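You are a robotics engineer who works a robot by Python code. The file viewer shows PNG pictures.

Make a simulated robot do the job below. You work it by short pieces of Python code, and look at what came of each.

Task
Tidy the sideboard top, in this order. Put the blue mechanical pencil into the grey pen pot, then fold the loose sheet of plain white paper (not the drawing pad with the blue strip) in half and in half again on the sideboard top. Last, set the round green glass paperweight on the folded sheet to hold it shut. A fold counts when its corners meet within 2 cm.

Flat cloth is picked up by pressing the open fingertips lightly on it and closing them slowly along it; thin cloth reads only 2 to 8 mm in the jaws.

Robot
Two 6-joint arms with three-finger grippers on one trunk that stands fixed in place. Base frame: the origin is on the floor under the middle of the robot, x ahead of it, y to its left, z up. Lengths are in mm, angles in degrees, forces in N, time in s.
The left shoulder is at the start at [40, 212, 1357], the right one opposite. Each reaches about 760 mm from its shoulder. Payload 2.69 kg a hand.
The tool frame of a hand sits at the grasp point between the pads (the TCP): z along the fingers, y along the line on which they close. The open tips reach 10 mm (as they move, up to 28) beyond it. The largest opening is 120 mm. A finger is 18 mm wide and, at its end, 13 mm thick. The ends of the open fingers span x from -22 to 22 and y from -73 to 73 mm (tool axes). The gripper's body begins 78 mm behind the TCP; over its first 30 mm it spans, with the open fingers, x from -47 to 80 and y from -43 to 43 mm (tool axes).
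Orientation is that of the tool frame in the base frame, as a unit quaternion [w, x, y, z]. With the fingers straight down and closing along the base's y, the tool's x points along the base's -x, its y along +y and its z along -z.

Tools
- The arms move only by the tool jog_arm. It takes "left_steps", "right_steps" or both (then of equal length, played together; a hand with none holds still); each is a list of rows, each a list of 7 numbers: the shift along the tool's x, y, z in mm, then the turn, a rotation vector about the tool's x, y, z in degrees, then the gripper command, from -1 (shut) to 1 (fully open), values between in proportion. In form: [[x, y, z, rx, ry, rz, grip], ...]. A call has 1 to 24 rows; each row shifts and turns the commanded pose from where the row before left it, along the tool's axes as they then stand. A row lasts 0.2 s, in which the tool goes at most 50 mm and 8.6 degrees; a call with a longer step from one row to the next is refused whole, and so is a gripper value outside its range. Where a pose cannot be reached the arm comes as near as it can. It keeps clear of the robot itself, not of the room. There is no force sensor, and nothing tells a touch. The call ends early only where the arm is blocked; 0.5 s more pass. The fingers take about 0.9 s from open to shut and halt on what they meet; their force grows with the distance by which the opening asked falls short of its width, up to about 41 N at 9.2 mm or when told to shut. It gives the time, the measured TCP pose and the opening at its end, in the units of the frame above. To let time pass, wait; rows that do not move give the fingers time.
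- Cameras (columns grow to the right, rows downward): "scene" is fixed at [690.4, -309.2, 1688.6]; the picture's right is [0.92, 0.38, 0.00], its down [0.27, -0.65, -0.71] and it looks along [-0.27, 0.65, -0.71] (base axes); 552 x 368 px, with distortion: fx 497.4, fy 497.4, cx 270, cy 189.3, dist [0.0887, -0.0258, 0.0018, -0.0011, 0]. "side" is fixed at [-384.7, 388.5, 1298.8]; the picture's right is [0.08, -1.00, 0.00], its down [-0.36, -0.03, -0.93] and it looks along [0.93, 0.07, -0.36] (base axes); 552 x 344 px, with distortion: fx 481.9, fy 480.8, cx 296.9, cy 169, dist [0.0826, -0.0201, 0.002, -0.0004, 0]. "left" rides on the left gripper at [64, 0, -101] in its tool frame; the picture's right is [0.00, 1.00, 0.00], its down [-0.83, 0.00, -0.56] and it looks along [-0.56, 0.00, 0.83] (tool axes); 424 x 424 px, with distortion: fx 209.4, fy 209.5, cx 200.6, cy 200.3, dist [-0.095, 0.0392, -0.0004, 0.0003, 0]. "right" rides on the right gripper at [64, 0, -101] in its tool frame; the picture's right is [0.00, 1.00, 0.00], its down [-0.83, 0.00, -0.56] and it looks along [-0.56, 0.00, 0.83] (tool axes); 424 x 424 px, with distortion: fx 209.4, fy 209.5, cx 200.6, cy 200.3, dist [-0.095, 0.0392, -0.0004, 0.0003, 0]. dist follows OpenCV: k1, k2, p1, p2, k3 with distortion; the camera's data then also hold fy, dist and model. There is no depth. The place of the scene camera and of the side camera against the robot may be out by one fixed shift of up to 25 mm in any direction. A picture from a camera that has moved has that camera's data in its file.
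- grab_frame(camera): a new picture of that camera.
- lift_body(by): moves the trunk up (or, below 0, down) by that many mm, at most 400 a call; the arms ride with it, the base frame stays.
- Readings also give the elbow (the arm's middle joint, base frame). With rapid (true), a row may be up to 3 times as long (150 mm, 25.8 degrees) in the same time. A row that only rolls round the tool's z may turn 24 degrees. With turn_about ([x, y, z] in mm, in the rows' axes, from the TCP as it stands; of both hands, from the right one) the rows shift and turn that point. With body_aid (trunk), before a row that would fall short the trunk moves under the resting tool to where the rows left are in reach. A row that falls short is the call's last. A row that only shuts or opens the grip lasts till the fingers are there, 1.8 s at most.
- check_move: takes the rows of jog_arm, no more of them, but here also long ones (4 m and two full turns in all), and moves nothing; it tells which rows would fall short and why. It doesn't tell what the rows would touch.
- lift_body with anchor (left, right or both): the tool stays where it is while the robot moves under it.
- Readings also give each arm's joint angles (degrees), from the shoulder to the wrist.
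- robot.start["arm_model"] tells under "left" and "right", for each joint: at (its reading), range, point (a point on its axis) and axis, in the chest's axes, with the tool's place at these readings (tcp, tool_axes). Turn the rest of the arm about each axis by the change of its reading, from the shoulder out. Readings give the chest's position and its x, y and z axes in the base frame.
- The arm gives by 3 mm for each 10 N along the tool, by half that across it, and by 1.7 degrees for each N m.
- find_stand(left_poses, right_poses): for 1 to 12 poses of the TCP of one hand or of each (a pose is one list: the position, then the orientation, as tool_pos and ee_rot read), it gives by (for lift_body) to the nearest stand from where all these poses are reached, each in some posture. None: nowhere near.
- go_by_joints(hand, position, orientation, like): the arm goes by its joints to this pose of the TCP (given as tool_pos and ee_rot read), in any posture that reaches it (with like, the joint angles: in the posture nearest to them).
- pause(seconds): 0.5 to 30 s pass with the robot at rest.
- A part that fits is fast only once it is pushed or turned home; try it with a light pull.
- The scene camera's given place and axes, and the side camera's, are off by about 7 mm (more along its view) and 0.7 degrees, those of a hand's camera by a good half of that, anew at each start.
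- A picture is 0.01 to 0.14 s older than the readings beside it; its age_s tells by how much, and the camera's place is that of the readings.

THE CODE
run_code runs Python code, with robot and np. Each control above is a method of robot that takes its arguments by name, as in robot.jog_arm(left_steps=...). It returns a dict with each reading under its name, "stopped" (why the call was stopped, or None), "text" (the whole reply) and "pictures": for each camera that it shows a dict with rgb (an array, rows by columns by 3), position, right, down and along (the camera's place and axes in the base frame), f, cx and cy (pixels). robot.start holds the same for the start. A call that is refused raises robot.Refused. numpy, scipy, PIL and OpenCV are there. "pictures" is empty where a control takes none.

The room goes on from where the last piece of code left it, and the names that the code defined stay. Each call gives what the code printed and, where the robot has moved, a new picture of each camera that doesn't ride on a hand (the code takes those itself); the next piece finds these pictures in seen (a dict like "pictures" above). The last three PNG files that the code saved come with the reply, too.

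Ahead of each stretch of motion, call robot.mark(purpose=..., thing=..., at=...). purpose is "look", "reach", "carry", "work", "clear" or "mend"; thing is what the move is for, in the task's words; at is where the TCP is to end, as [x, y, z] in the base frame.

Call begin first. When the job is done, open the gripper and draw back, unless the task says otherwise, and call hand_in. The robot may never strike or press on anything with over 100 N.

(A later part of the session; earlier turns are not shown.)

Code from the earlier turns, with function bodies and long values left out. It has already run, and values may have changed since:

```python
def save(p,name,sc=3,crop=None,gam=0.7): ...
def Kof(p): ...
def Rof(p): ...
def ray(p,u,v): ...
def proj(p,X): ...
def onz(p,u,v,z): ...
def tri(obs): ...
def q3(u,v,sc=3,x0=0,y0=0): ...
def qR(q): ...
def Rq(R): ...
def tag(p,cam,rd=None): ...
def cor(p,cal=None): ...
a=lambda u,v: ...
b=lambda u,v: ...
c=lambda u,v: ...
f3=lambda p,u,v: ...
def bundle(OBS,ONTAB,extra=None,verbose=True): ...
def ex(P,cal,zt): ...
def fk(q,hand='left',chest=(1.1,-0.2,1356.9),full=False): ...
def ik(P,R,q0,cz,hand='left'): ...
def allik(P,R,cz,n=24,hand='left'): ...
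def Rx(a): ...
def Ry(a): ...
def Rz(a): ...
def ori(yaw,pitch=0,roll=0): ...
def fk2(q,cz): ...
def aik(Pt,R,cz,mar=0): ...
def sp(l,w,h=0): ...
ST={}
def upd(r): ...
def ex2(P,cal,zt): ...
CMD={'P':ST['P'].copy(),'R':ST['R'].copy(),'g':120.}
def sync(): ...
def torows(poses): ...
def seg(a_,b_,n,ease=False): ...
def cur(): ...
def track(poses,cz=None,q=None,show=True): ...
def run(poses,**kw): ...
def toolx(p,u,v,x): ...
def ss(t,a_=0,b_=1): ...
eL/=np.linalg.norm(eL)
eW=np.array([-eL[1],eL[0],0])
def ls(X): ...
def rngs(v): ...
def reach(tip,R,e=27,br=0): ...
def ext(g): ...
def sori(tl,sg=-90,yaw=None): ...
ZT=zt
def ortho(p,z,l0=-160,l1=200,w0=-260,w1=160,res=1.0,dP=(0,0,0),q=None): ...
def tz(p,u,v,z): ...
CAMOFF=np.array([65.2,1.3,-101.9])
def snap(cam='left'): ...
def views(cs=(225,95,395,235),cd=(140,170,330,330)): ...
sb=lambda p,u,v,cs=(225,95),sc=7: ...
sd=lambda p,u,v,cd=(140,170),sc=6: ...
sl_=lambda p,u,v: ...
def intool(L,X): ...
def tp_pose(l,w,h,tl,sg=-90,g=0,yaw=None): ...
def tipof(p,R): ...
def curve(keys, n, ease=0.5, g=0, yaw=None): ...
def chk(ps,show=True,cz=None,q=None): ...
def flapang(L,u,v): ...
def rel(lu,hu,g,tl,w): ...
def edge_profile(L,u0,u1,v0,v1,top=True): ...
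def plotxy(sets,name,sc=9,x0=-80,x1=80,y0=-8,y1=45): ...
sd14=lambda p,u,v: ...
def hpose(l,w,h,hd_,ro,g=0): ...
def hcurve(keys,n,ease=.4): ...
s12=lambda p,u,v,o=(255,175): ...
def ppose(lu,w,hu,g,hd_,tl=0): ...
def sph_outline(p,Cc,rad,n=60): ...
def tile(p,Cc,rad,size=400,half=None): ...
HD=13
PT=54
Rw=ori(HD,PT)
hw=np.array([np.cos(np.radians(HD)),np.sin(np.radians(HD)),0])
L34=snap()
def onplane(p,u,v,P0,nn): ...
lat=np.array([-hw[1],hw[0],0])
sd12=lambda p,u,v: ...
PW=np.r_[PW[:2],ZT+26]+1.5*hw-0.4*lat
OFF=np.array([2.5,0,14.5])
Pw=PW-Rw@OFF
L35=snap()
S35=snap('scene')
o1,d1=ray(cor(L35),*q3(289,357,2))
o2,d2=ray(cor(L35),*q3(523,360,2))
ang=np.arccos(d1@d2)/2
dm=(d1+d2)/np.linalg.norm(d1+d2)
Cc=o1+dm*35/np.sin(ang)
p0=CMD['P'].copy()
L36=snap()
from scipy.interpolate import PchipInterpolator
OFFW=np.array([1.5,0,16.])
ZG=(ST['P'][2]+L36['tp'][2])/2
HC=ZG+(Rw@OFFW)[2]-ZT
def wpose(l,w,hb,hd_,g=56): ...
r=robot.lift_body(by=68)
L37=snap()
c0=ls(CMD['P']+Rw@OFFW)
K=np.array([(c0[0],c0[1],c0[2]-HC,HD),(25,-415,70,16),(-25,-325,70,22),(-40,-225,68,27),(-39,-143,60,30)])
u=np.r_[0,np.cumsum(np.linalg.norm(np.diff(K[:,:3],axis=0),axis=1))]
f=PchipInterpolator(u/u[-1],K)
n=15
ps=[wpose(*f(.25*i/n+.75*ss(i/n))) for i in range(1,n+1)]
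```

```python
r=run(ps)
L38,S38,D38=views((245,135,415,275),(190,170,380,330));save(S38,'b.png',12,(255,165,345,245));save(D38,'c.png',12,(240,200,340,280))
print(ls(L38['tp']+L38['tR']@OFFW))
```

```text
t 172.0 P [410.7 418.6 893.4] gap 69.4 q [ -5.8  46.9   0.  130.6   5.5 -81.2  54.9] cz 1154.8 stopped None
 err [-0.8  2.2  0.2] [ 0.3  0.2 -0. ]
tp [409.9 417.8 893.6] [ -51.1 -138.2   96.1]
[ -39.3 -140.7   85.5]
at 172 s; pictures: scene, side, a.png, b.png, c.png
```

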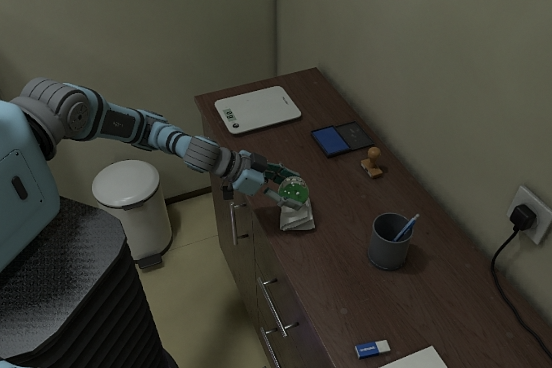

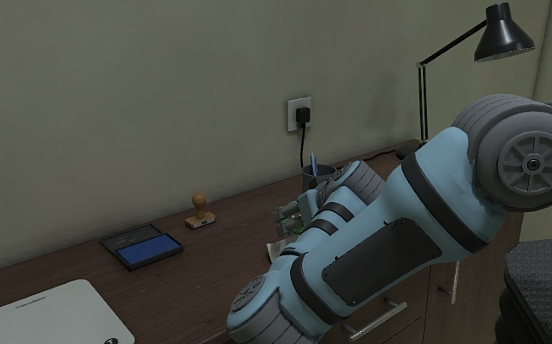

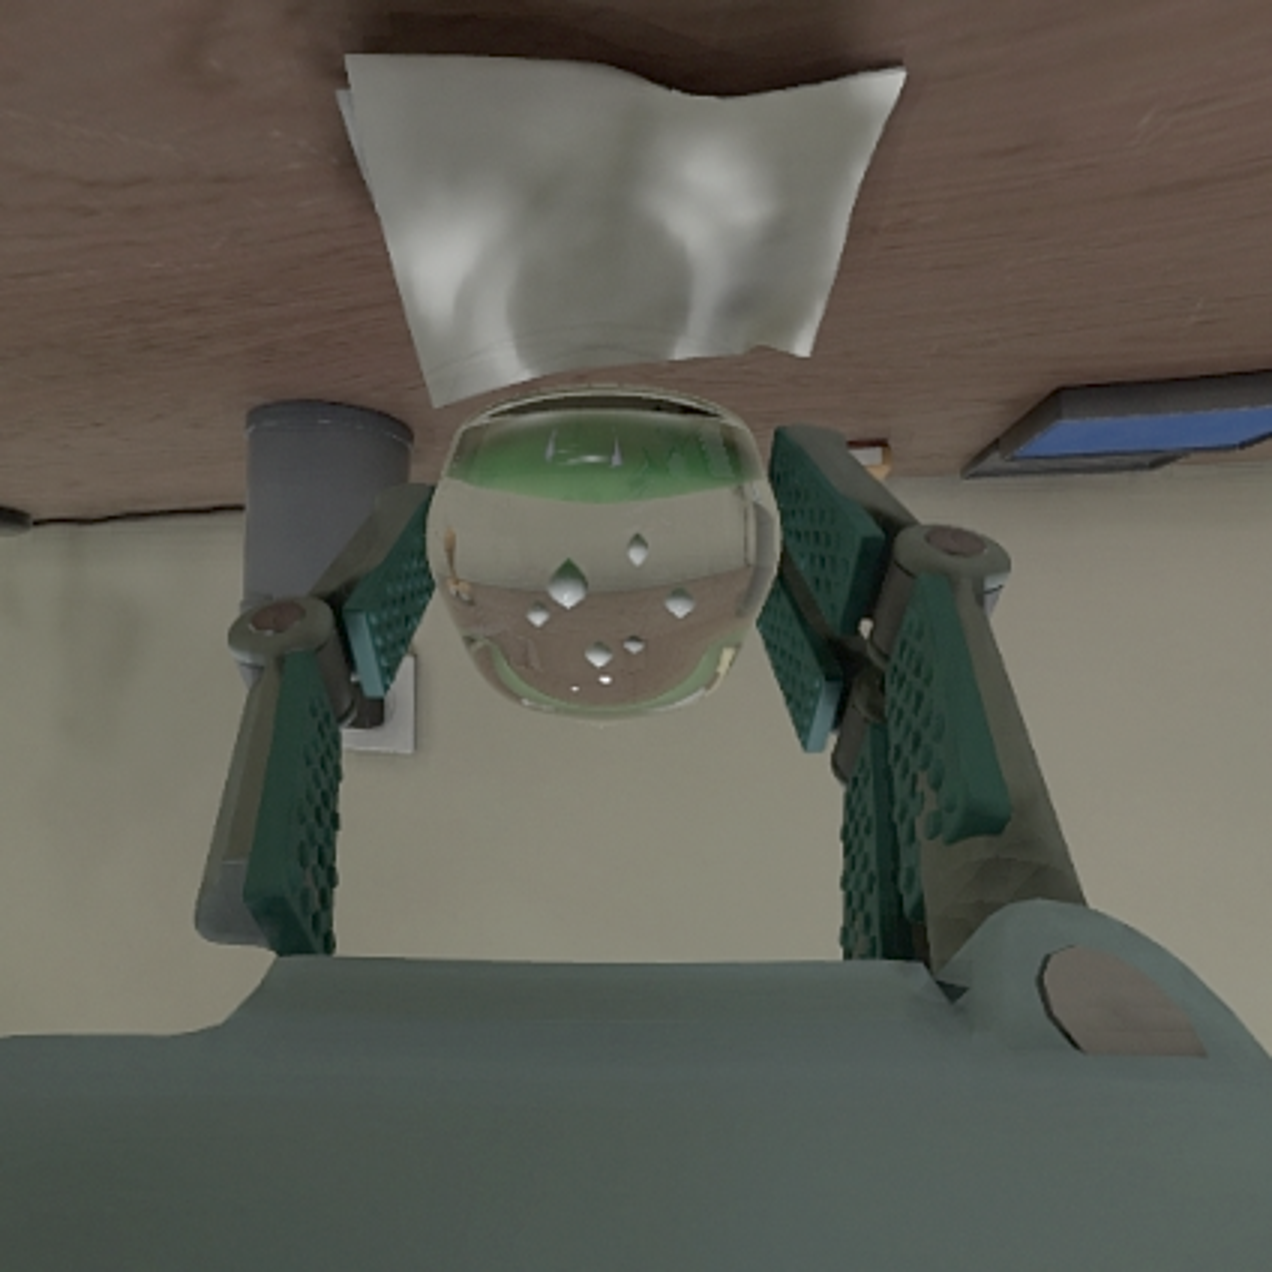

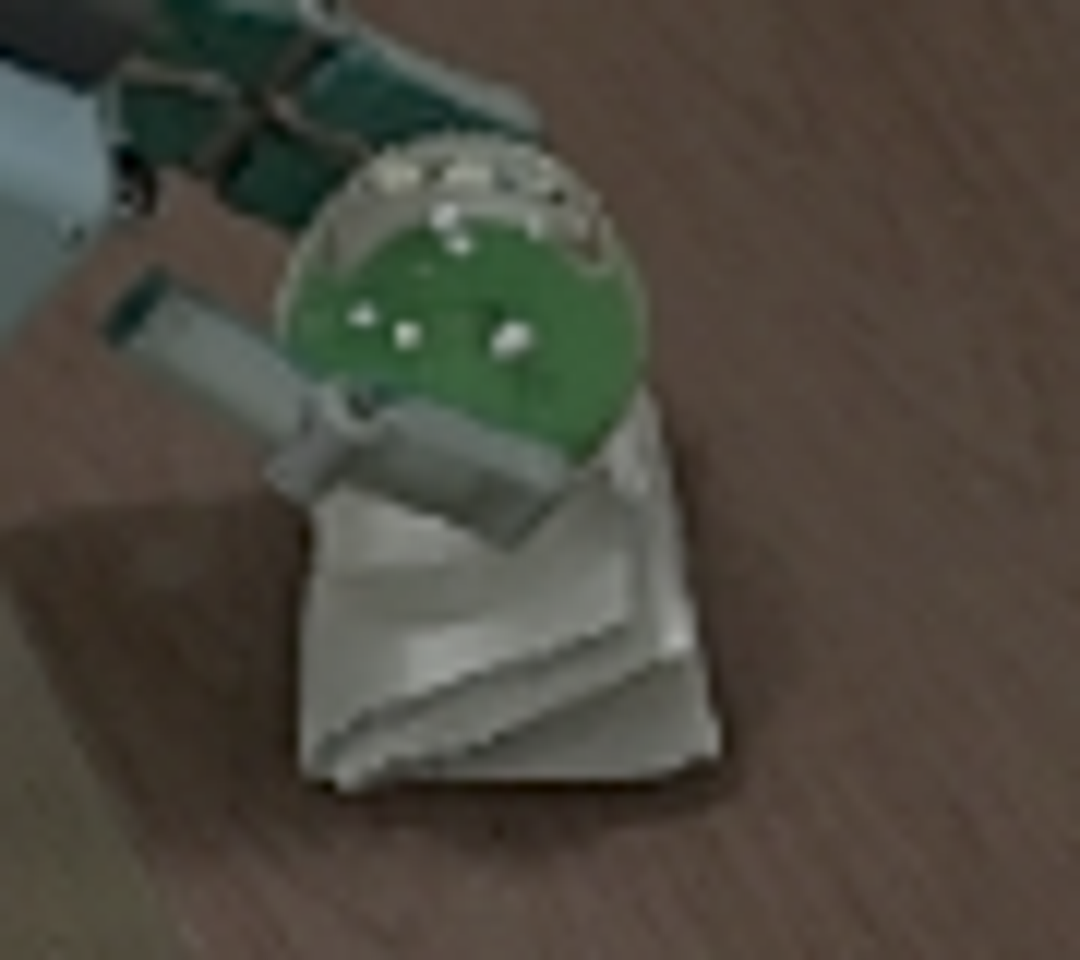

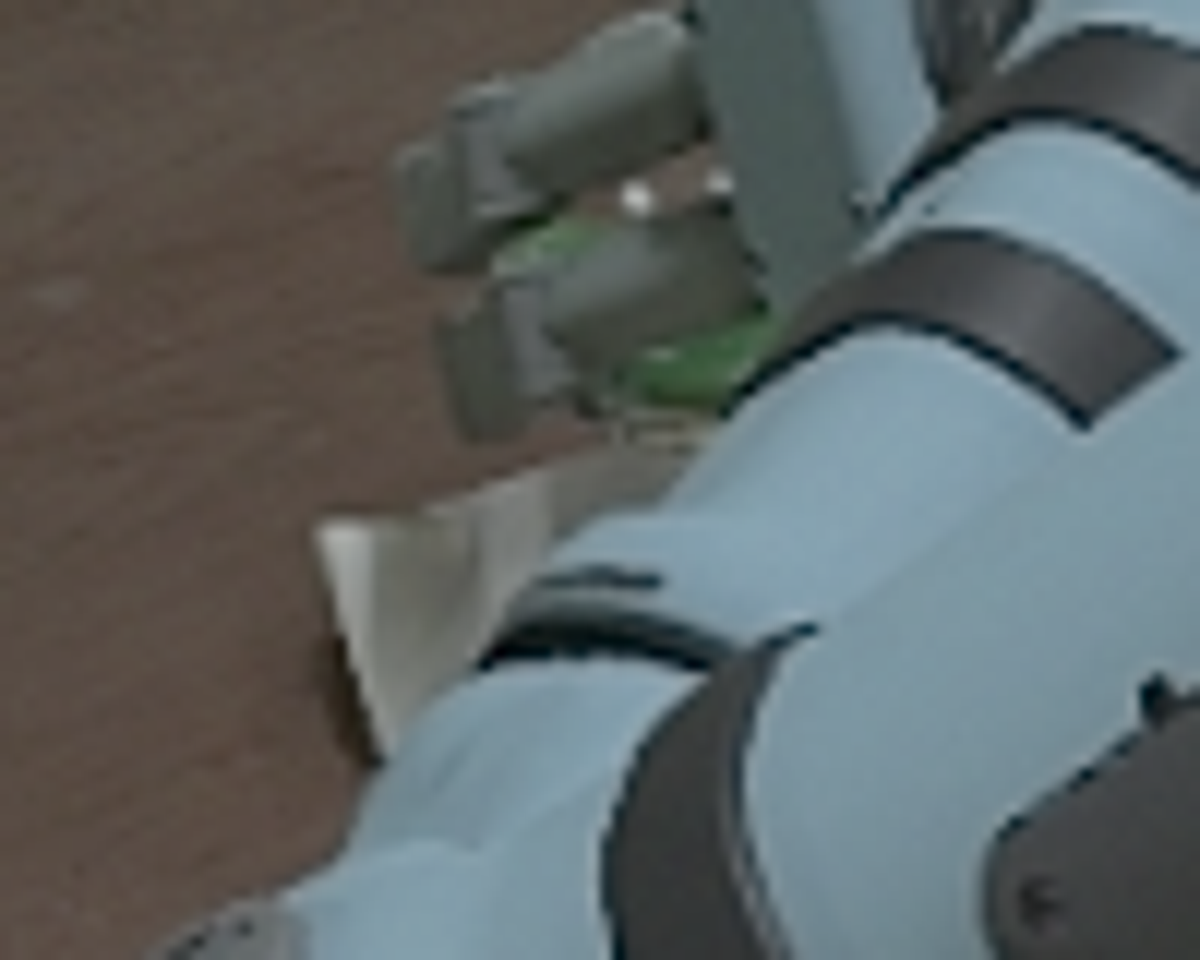

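```python
ps=[wpose(l,w,h,30) for l,w,h in((-39,-143,53),(-38.5,-143.3,43),(-35.5,-144,33),(-32.5,-144.8,24),(-30.5,-145.3,17),(-29.3,-145.6,12),(-28.8,-145.8,9))]
chk(ps,False)
r=run(ps)
L39,S39,D39=views((245,135,415,275),(190,170,380,330));save(S39,'b.png',12,(255,175,345,255));save(D39,'c.png',12,(240,200,340,280))
print(ls(L39['tp']+L39['tR']@OFFW)-[0,0,HC])
```

```text
True max step 10.5 0.0
t 173.7 P [420.2 422.3 843.6] gap 69.4 q [ -7.3  38.4   0.  121.   -0.9 -70.7  50.3] cz 1154.8 stopped None
 err [-0.8  1.1  1.4] [ 0.3  0.2 -0. ]
tp [419.8 422.4 843.3] [ -40.7 -141.5   45.8]
[ -28.9 -144.    10.1]
at 174 s; pictures: scene, side, a.png, b.png, c.png
```

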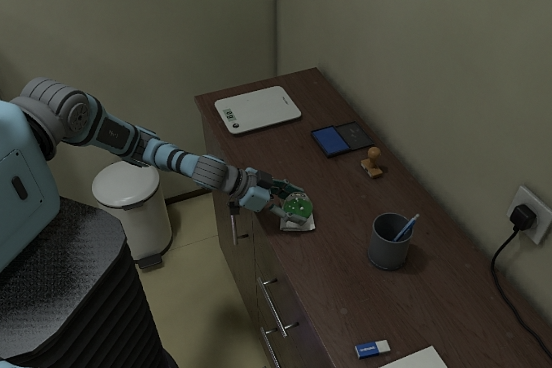

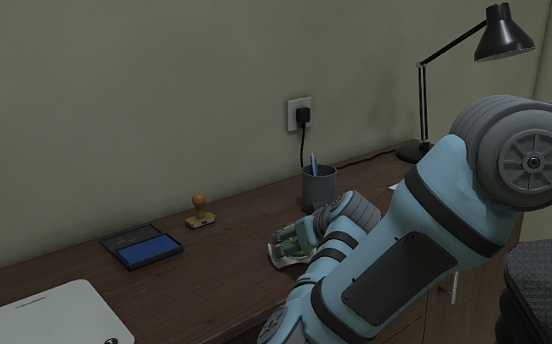

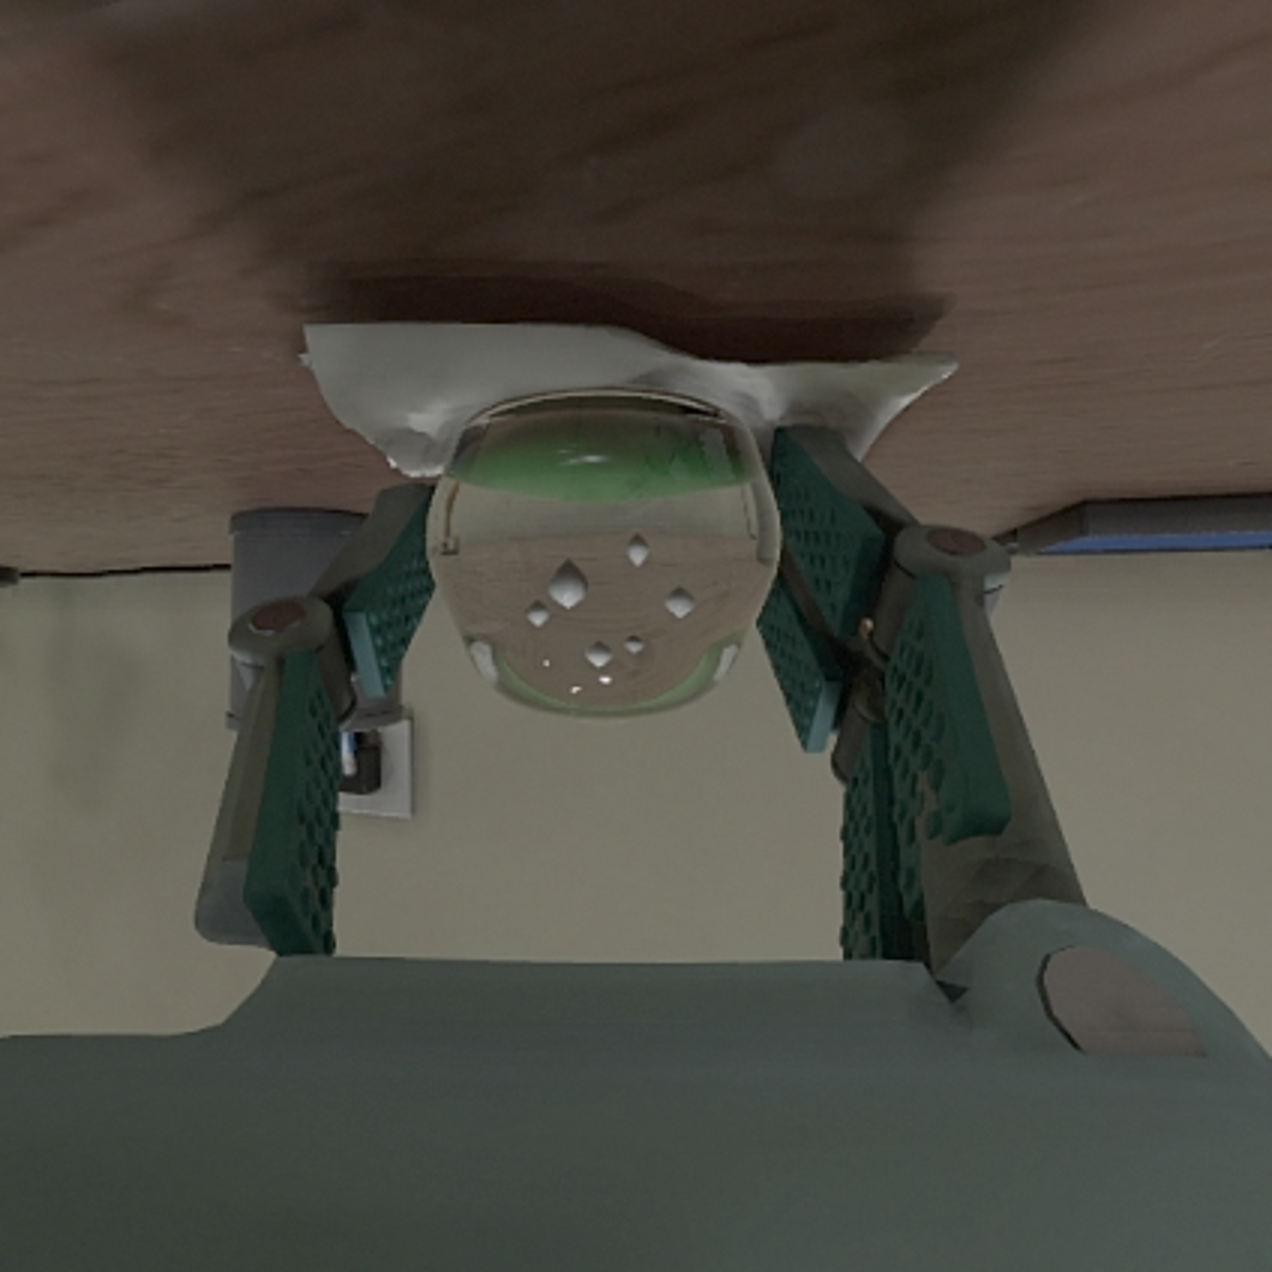

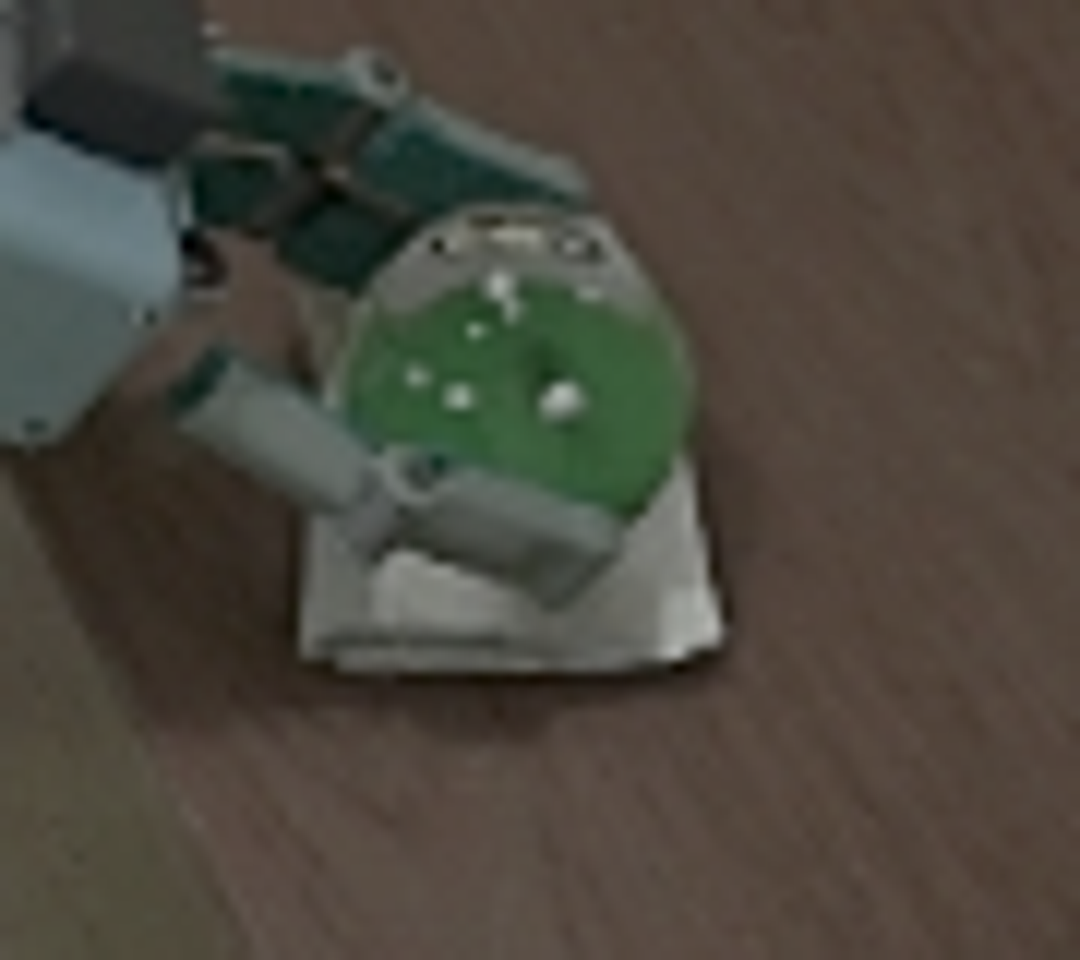

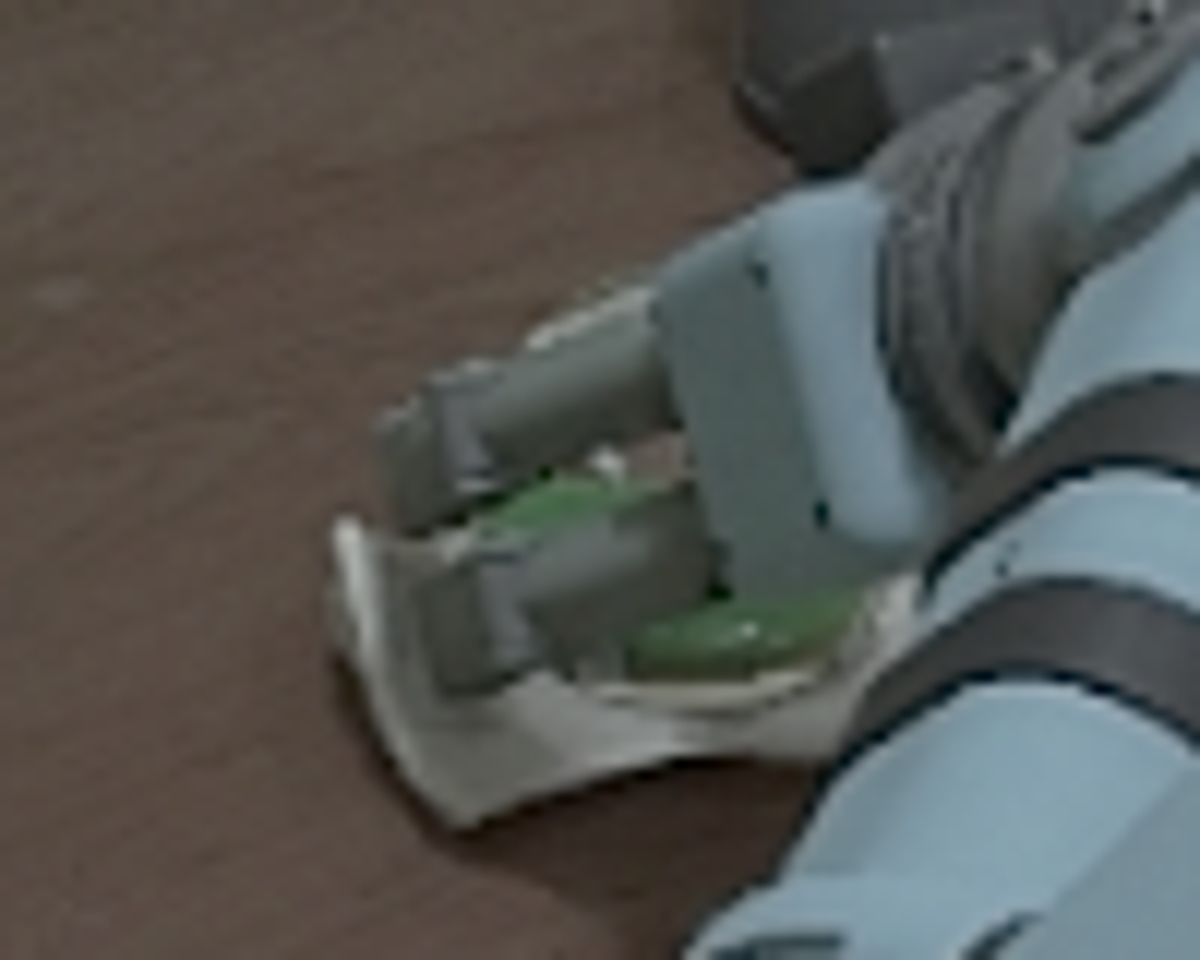

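```python
def onw(p,u,v,w):
    o,d=ray(cor(p),u,v);P0=sp(0,w,0);return ls(o+d*((P0-o)@eW)/(d@eW))
def onl(p,u,v,l):
    o,d=ray(cor(p),u,v);P0=sp(l,0,0);return ls(o+d*((P0-o)@eL)/(d@eL))
for nm,uv in(('topL',(345,520)),('botL',(328,595))):
    print(nm,[onl(D39,*q3(*uv,12,240,200),l) for l in(0,5,10,15)])
print(ls(tri([sl_(L39,957,367),(cor(D39),*q3(457,830,12,240,200))])[0]),ls(tri([sl_(L39,304,325),s12(S39,303,655)])[0]))
save(D39,'a.png',24,(260,235,300,275),.8);save(L39,'b.png',8,(90,95,330,175),.9);save(S39,'c.png',24,(275,205,322,237),.9)
```

```text
topL [array([ -0. , -96.8,  32.8]), array([   5. , -100.2,   29.3]), array([  10. , -103.6,   25.9]), array([  15. , -107. ,   22.5])]
botL [array([ -0. , -93.2,  20.5]), array([  5. , -96.6,  16.9]), array([  10. , -100. ,   13.4]), array([  15. , -103.4,    9.9])]
[-51.1 -81.4  10.6] [ -84.6 -174.3   12.3]
at 174 s; pictures: a.png, b.png, c.png
```

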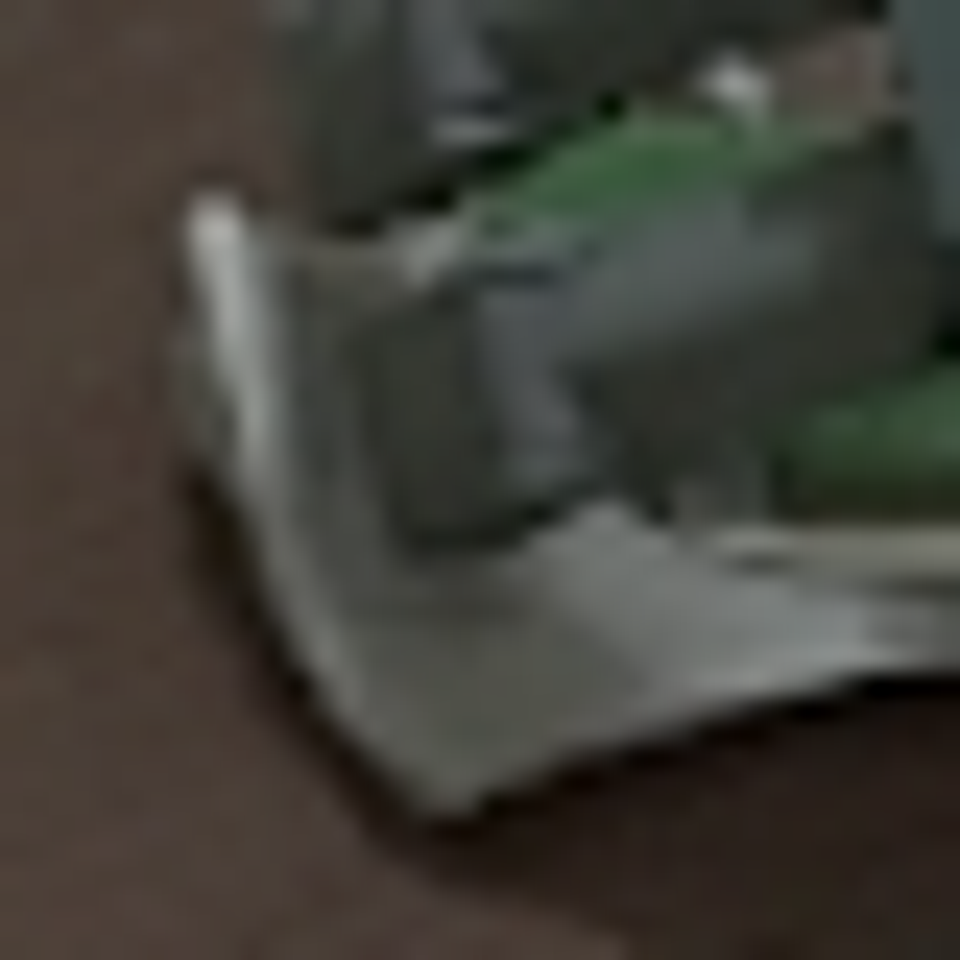

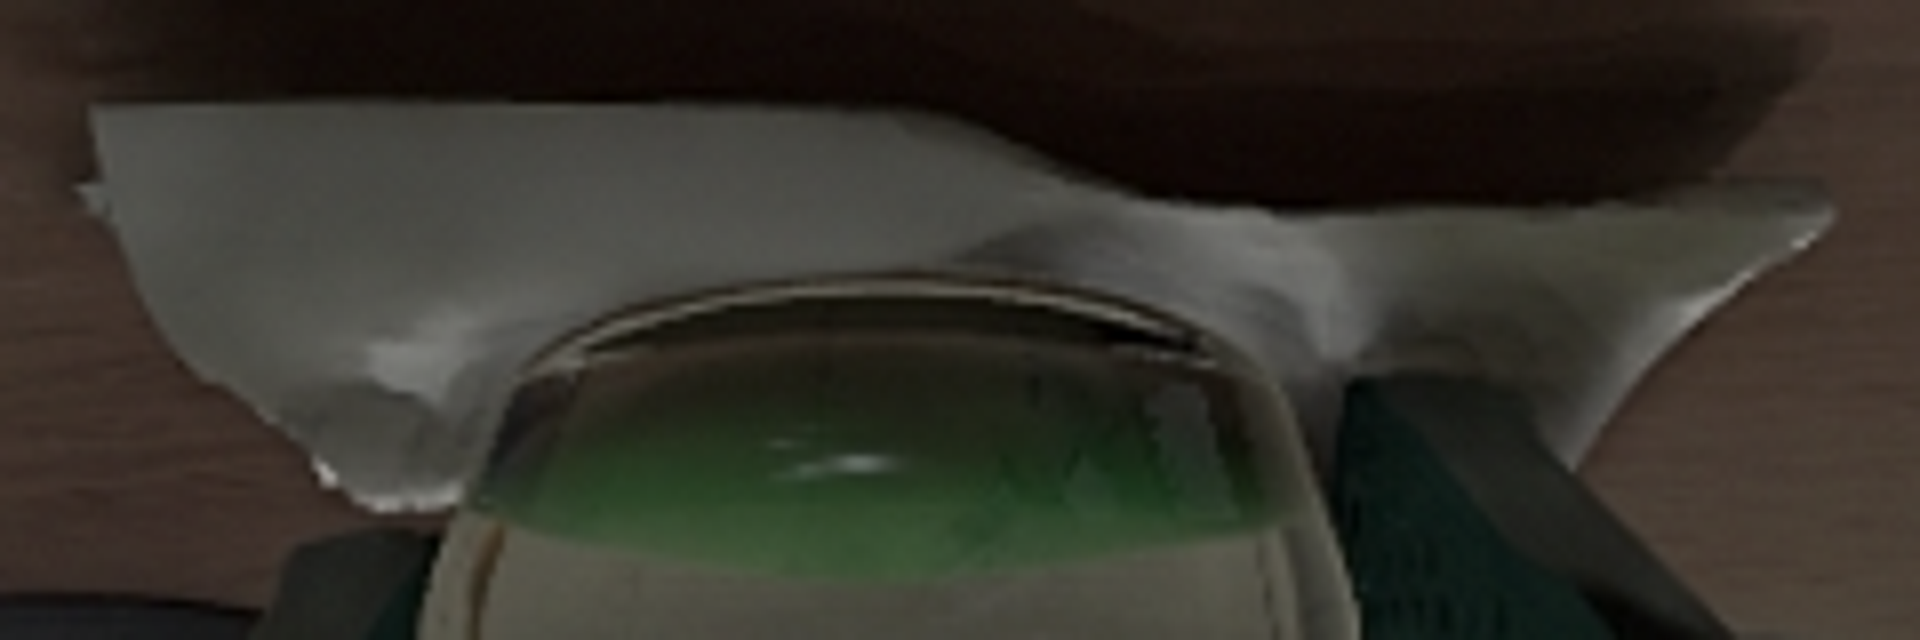

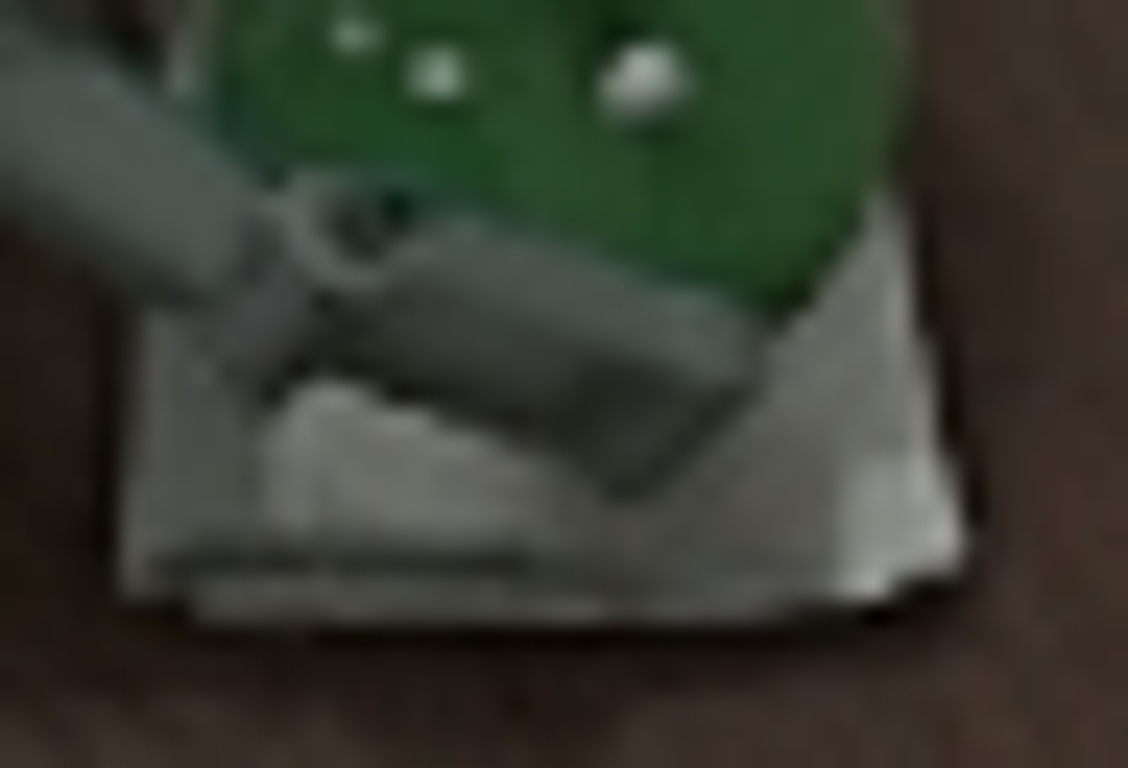

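```python
robot.mark(purpose='carry',thing='green glass paperweight',at=[float(x) for x in wpose(-19,-133,3,30)[0]])
keys=[(-30,-145.5,17),(-33,-145,30),(-36,-144,43),(-35,-140,52),(-31,-134.5,52),(-28.5,-132,43),(-25.5,-132,33),(-23,-132.5,24),(-21,-133,16),(-20,-133,10),(-19.5,-133,6),(-19.3,-133,3)]
ps=[wpose(l,w,h,30) for l,w,h in keys];chk(ps,False)
r=run(ps)
L40,S40,D40=views((245,135,415,275),(190,170,380,330));save(S40,'b.png',14,(262,175,337,245));save(D40,'c.png',16,(250,215,315,280))
print(ls(L40['tp']+L40['tR']@OFFW)-[0,0,HC])
```

```text
True max step 13.4 0.0
t 176.5 P [418.6 437.1 838.4] gap 69.4 q [ -9.1  42.3   0.  118.8   0.7 -67.1  53.4] cz 1154.8 stopped None
 err [-0.8  0.1  2.2] [0.4 0.  0. ]
tp [418.2 438.8 839.2] [ -30.8 -128.3   41.7]
[ -19.  -130.8    6. ]
at 177 s; pictures: scene, side, a.png, b.png, c.png
```

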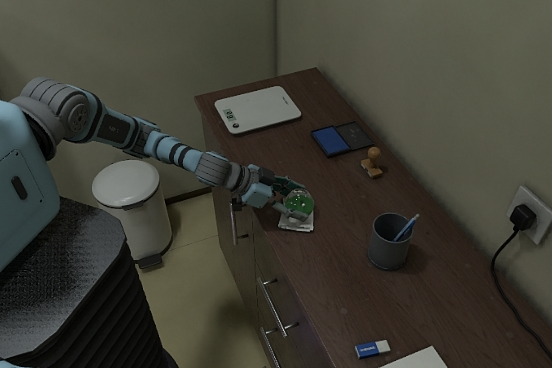

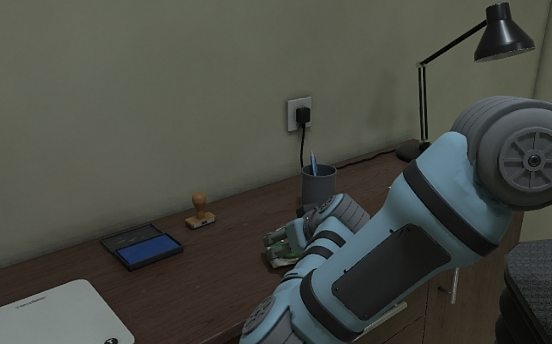

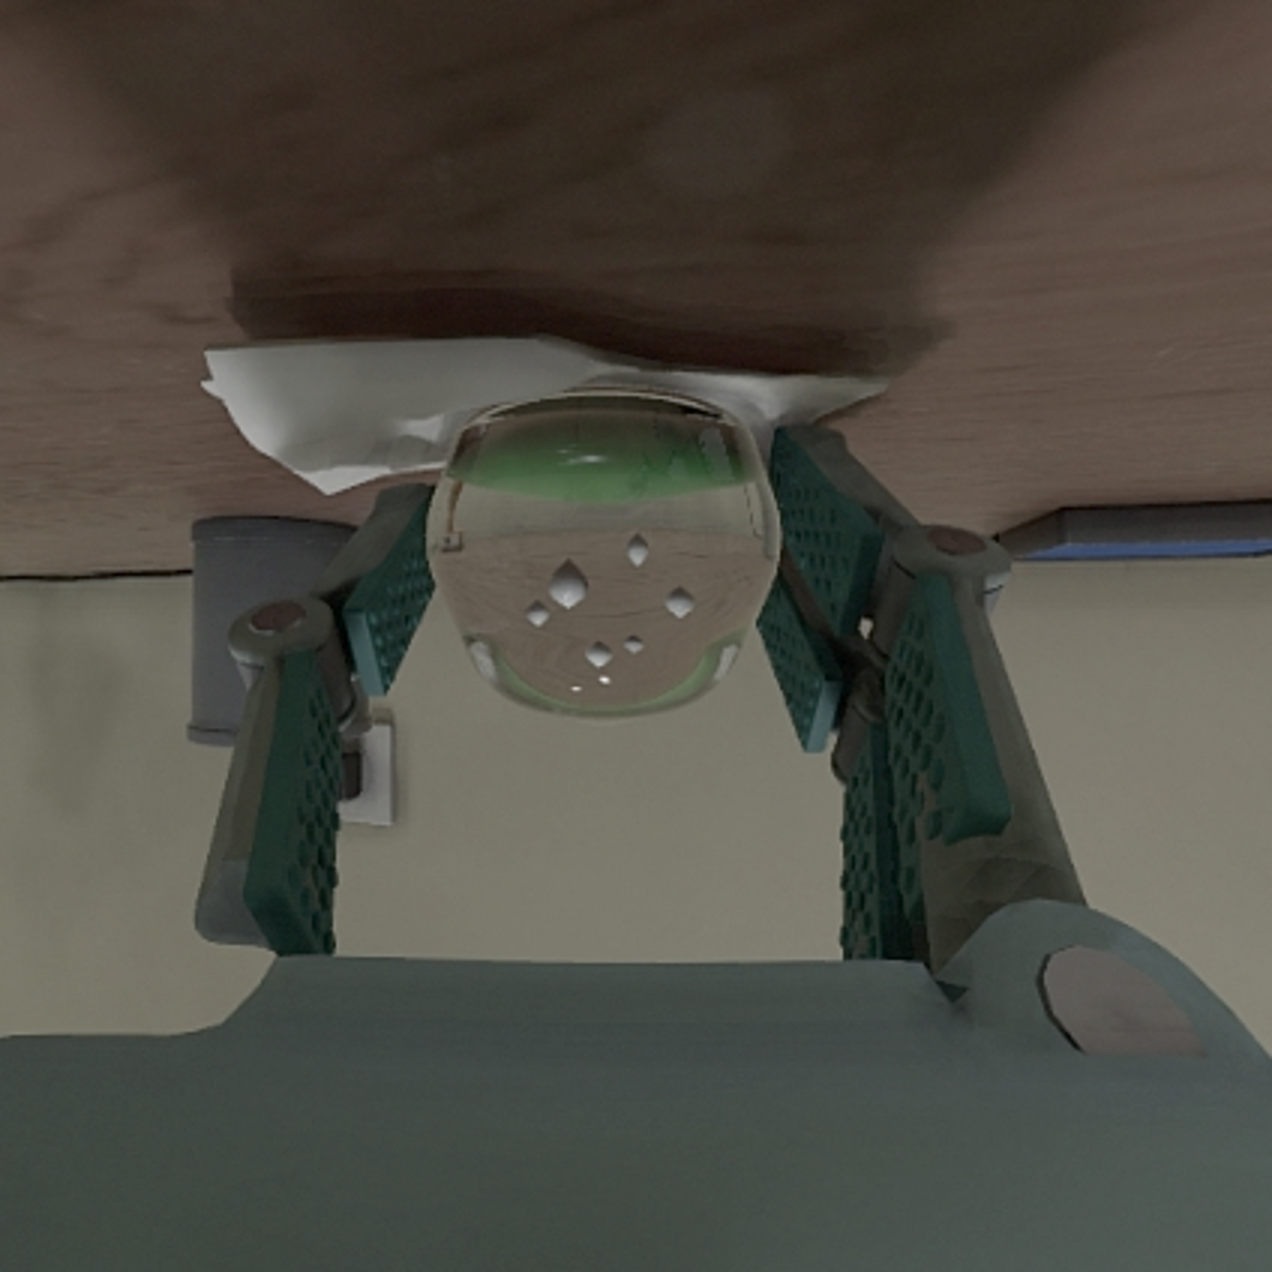

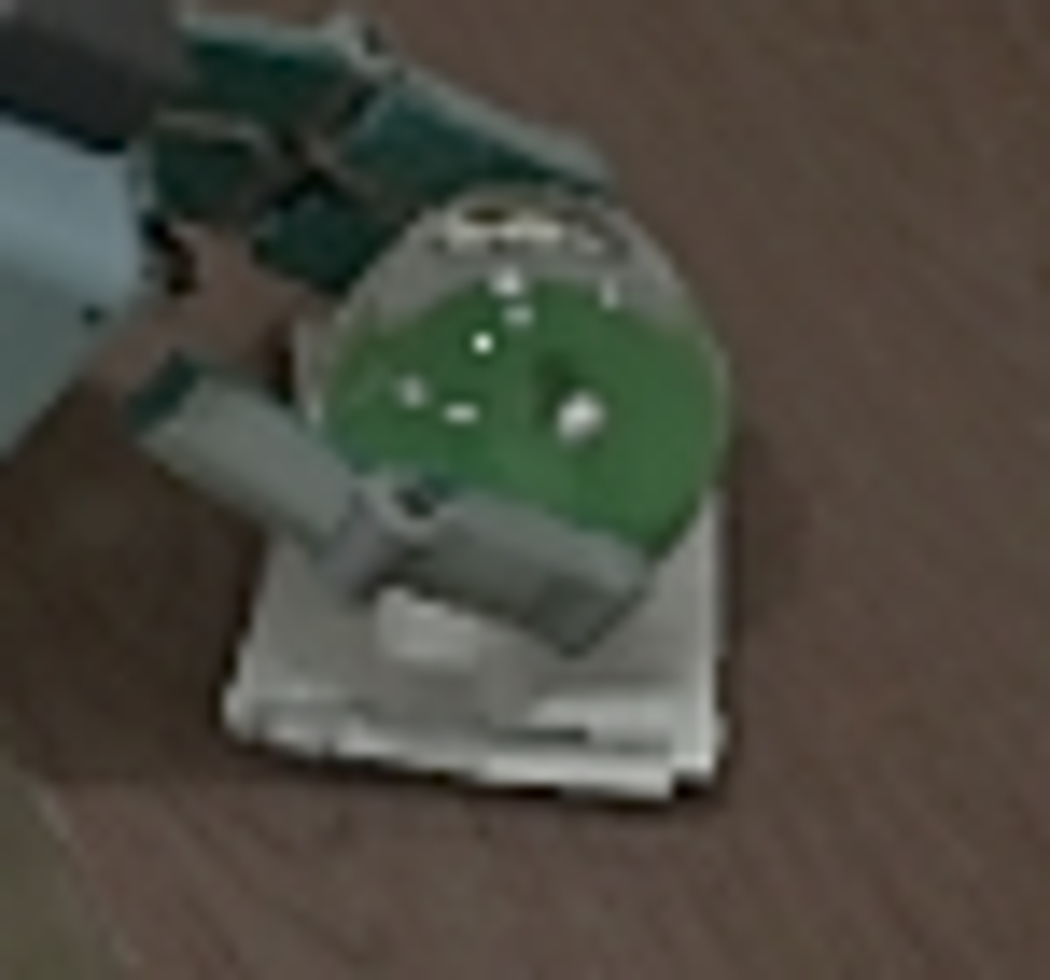

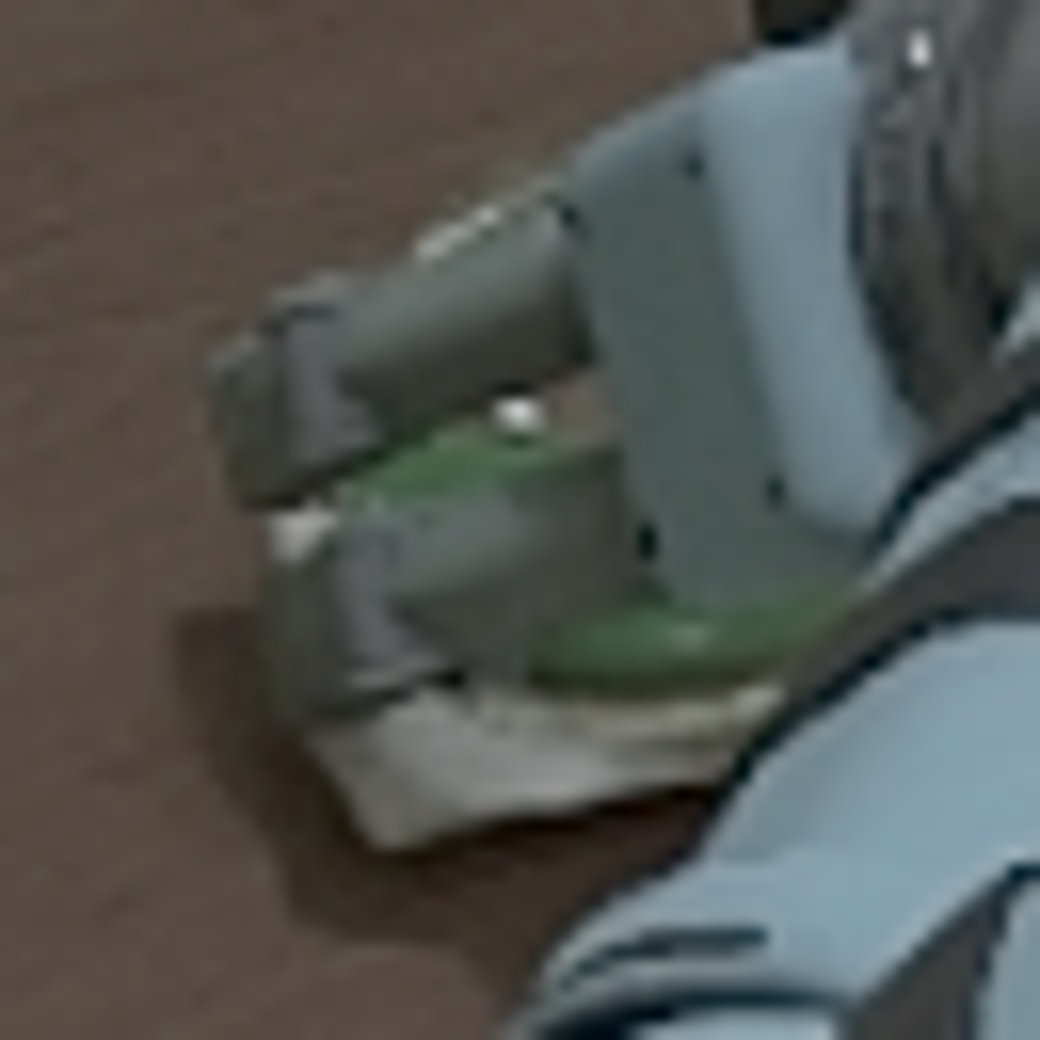

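```python
p0,Rr,_=cur();zt_=Rr[:,2]
ps=[(p0,Rr,72),(p0+[0,0,1],Rr,82),(p0+[0,0,4],Rr,94)]
pend=sp(-75,-185,160)
n=8
for i in range(1,n+1):
    t=i/n;k=.35*t+.65*ss(t)
    p=p0+[0,0,4]+(pend-p0)*k;p+= (sp(0,1,0)-sp(0,0,0))*(ls(p0)[1]-ls(pend)[1])*(k-ss(t,.25,1))*1.0
    ps.append((p,ori(30,PT-14*ss(t,.2,1)),94+26*ss(t,.3,1)))
qs=chk(ps);print([ls(p[0]).round() for p in ps]);print(robot.check_move(left_steps=torows(ps))['text'])
```

```text
0 [419.4 437.  836.2] [ -9.   42.    0.  118.4   0.9 -66.8  53.4] dq 0 elb z 935
1 [419.4 437.  837.2] [ -9.   42.1   0.  118.6   1.  -66.9  53.4] dq 0 elb z 936
2 [419.4 437.  840.2] [ -8.9  42.6   0.  119.    1.4 -67.5  53.6] dq 1 elb z 937
3 [417.1 434.9 848.8] [ -9.   43.9   0.  121.1   2.1 -69.4  54.5] dq 2 elb z 942
4 [413.3 431.5 863.1] [ -8.9  46.1   0.  124.3   3.7 -72.7  55.8] dq 3 elb z 950
5 [411.2 424.1 881. ] [ -6.5  47.9   0.  127.7   7.5 -78.7  55.6] dq 6 elb z 956
6 [412.7 411.8 900.8] [ -0.5  46.9   0.  130.4  12.1 -87.6  52.5] dq 9 elb z 954
7 [416.2 397.3 920.6] [  7.6  43.2   0.  131.8  15.3 -98.2  47.8] dq 11 elb z 947
8 [420.2 383.2 938.5] [  15.7   38.5    0.   131.8   16.4 -108.3   43. ] dq 10 elb z 941
9 [423.2 372.2 952.7] [-37.6 145.5   0.  131.3  35.3 -45.6 140.5] dq 107 elb z 1329
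10 [423.6 367.1 961.4] NO IK
False max step 24.8 3.2
[array([ -31., -130.,   39.]), array([ -31., -130.,   40.]), array([ -31., -130.,   43.]), array([ -34., -130.,   51.]), array([ -39., -130.,   66.]), array([ -46., -134.,   84.]), array([ -53., -145.,  103.]), array([ -60., -158.,  123.]), array([ -67., -171.,  141.]), array([ -72., -181.,  155.]), array([ -75., -185.,  164.])]
left hand would fall short: row 11 (row 11: joint 5 at its end (1 is at the shoulder); short by 12.0 mm and 1.0 degrees; another posture of the arm reaches the last pose; with body_aid the robot looks for a place from which the rows are in reach)
at 177 s; pictures: scene, side
```

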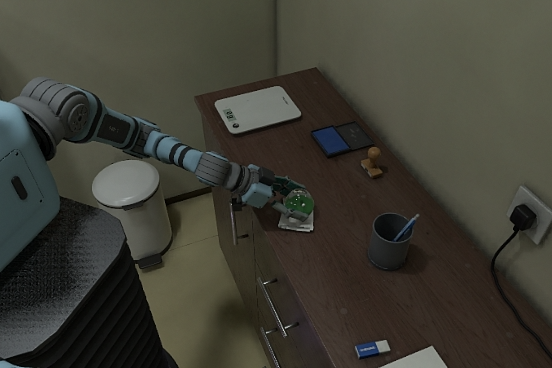

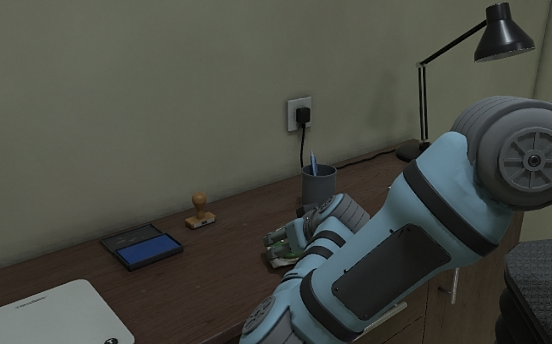

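```python
for up in(100,130,160):
  for l in(-30,0,20):
    for pt in(15,25,35):
        cz=ST['cz']+up;R=ori(35,pt);T=sp(l,-135,43+up);so=[q for q in aik(T,R,cz,2) if q[1]<88]
        cam=T+R@CAMOFF
        if so:
            d=R.T@(sp(-20,-140,10)-cam);print(up,l,pt,so[0].round(),'cam',ls(cam).round(),'off-axis',round(np.degrees(np.arctan2(d[0],d[2]))+34))
```

```text
100 -30 15 [  23.   40.    0.   96.   32. -106.   36.] cam [-118. -122.  225.] off-axis 24
100 -30 25 [ 15.  42.   0. 106.  28. -98.  41.] cam [-131. -121.  208.] off-axis 29
100 -30 35 [  8.  42.   0. 113.  19. -90.  45.] cam [-141. -120.  189.] off-axis 35
100 0 15 [  29.   39.    0.   86.   29. -103.   30.] cam [ -88. -122.  225.] off-axis 31
100 0 25 [ 20.  41.   0.  97.  27. -96.  36.] cam [-101. -121.  208.] off-axis 36
100 0 35 [ 12.  41.   0. 105.  20. -87.  41.] cam [-111. -120.  189.] off-axis 42
100 20 15 [  33.   38.    0.   79.   27. -101.   26.] cam [ -68. -122.  225.] off-axis 36
100 20 25 [ 24.  40.   0.  91.  26. -94.  32.] cam [ -81. -121.  208.] off-axis 41
100 20 35 [ 16.  41.   0.  99.  20. -85.  38.] cam [ -91. -120.  189.] off-axis 47
130 -30 15 [  23.   40.    0.   96.   32. -106.   36.] cam [-118. -122.  255.] off-axis 27
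130 -30 25 [ 15.  42.   0. 106.  28. -98.  41.] cam [-131. -121.  238.] off-axis 33
130 -30 35 [  8.  42.   0. 113.  19. -90.  45.] cam [-141. -120.  219.] off-axis 39
130 0 15 [  29.   39.    0.   86.   29. -103.   30.] cam [ -88. -122.  255.] off-axis 33
130 0 25 [ 20.  41.   0.  97.  27. -96.  36.] cam [-101. -121.  238.] off-axis 39
130 0 35 [ 12.  41.   0. 105.  20. -87.  41.] cam [-111. -120.  219.] off-axis 45
130 20 15 [  33.   38.    0.   79.   27. -101.   26.] cam [ -68. -122.  255.] off-axis 37
130 20 25 [ 24.  40.   0.  91.  26. -94.  32.] cam [ -81. -121.  238.] off-axis 44
130 20 35 [ 16.  41.   0.  99.  20. -85.  38.] cam [ -91. -120.  219.] off-axis 50
160 -30 15 [  23.   40.    0.   96.   32. -106.   36.] cam [-118. -122.  285.] off-axis 29
160 -30 25 [ 15.  42.   0. 106.  28. -98.  41.] cam [-131. -121.  268.] off-axis 35
160 -30 35 [  8.  42.   0. 113.  19. -90.  45.] cam [-141. -120.  249.] off-axis 42
160 0 15 [  29.   39.    0.   86.   29. -103.   30.] cam [ -88. -122.  285.] off-axis 35
160 0 25 [ 20.  41.   0.  97.  27. -96.  36.] cam [-101. -121.  268.] off-axis 41
160 0 35 [ 12.  41.   0. 105.  20. -87.  41.] cam [-111. -120.  249.] off-axis 48
160 20 15 [  33.   38.    0.   79.   27. -101.   26.] cam [ -68. -122.  285.] off-axis 39
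160 20 25 [ 24.  40.   0.  91.  26. -94.  32.] cam [ -81. -121.  268.] off-axis 45
160 20 35 [ 16.  41.   0.  99.  20. -85.  38.] cam [ -91. -120.  249.] off-axis 52
at 177 s; pictures: none, as the robot has not moved
```

```python
robot.mark(purpose='clear',thing='green glass paperweight',at=[float(x) for x in sp(-25,-135,158)])
p0,Rr,_=cur()
r=run([(p0,Rr,74),(p0+[0,0,2],Rr,86),(p0+[0,0,8],Rr,98)])
L41=snap()
r=robot.lift_body(by=115);upd(r)
L42,S42,D42=views();save(L41,'a.png',2);save(S42,'b.png',14,(262,175,337,245));save(D42,'c.png',14,(255,205,335,280))
```

```text
t 178.0 P [419.3 438.7 844.7] gap 97.6 q [ -8.8  43.6   0.  120.    1.9 -68.4  54.1] cz 1154.9 stopped None
 err [-0.1  1.7  0.5] [ 0.2 -0.1  0. ]
t 180.0 P [417.6 437.3 959. ] gap 97.6 q [ -9.   43.6   0.  120.1   1.9 -68.4  54.2] cz 1268.9 stopped None
tp [419.3 438.3 959.1] [ -30.3 -129.4  161.7]
at 180 s; pictures: scene, side, a.png, b.png, c.png
```

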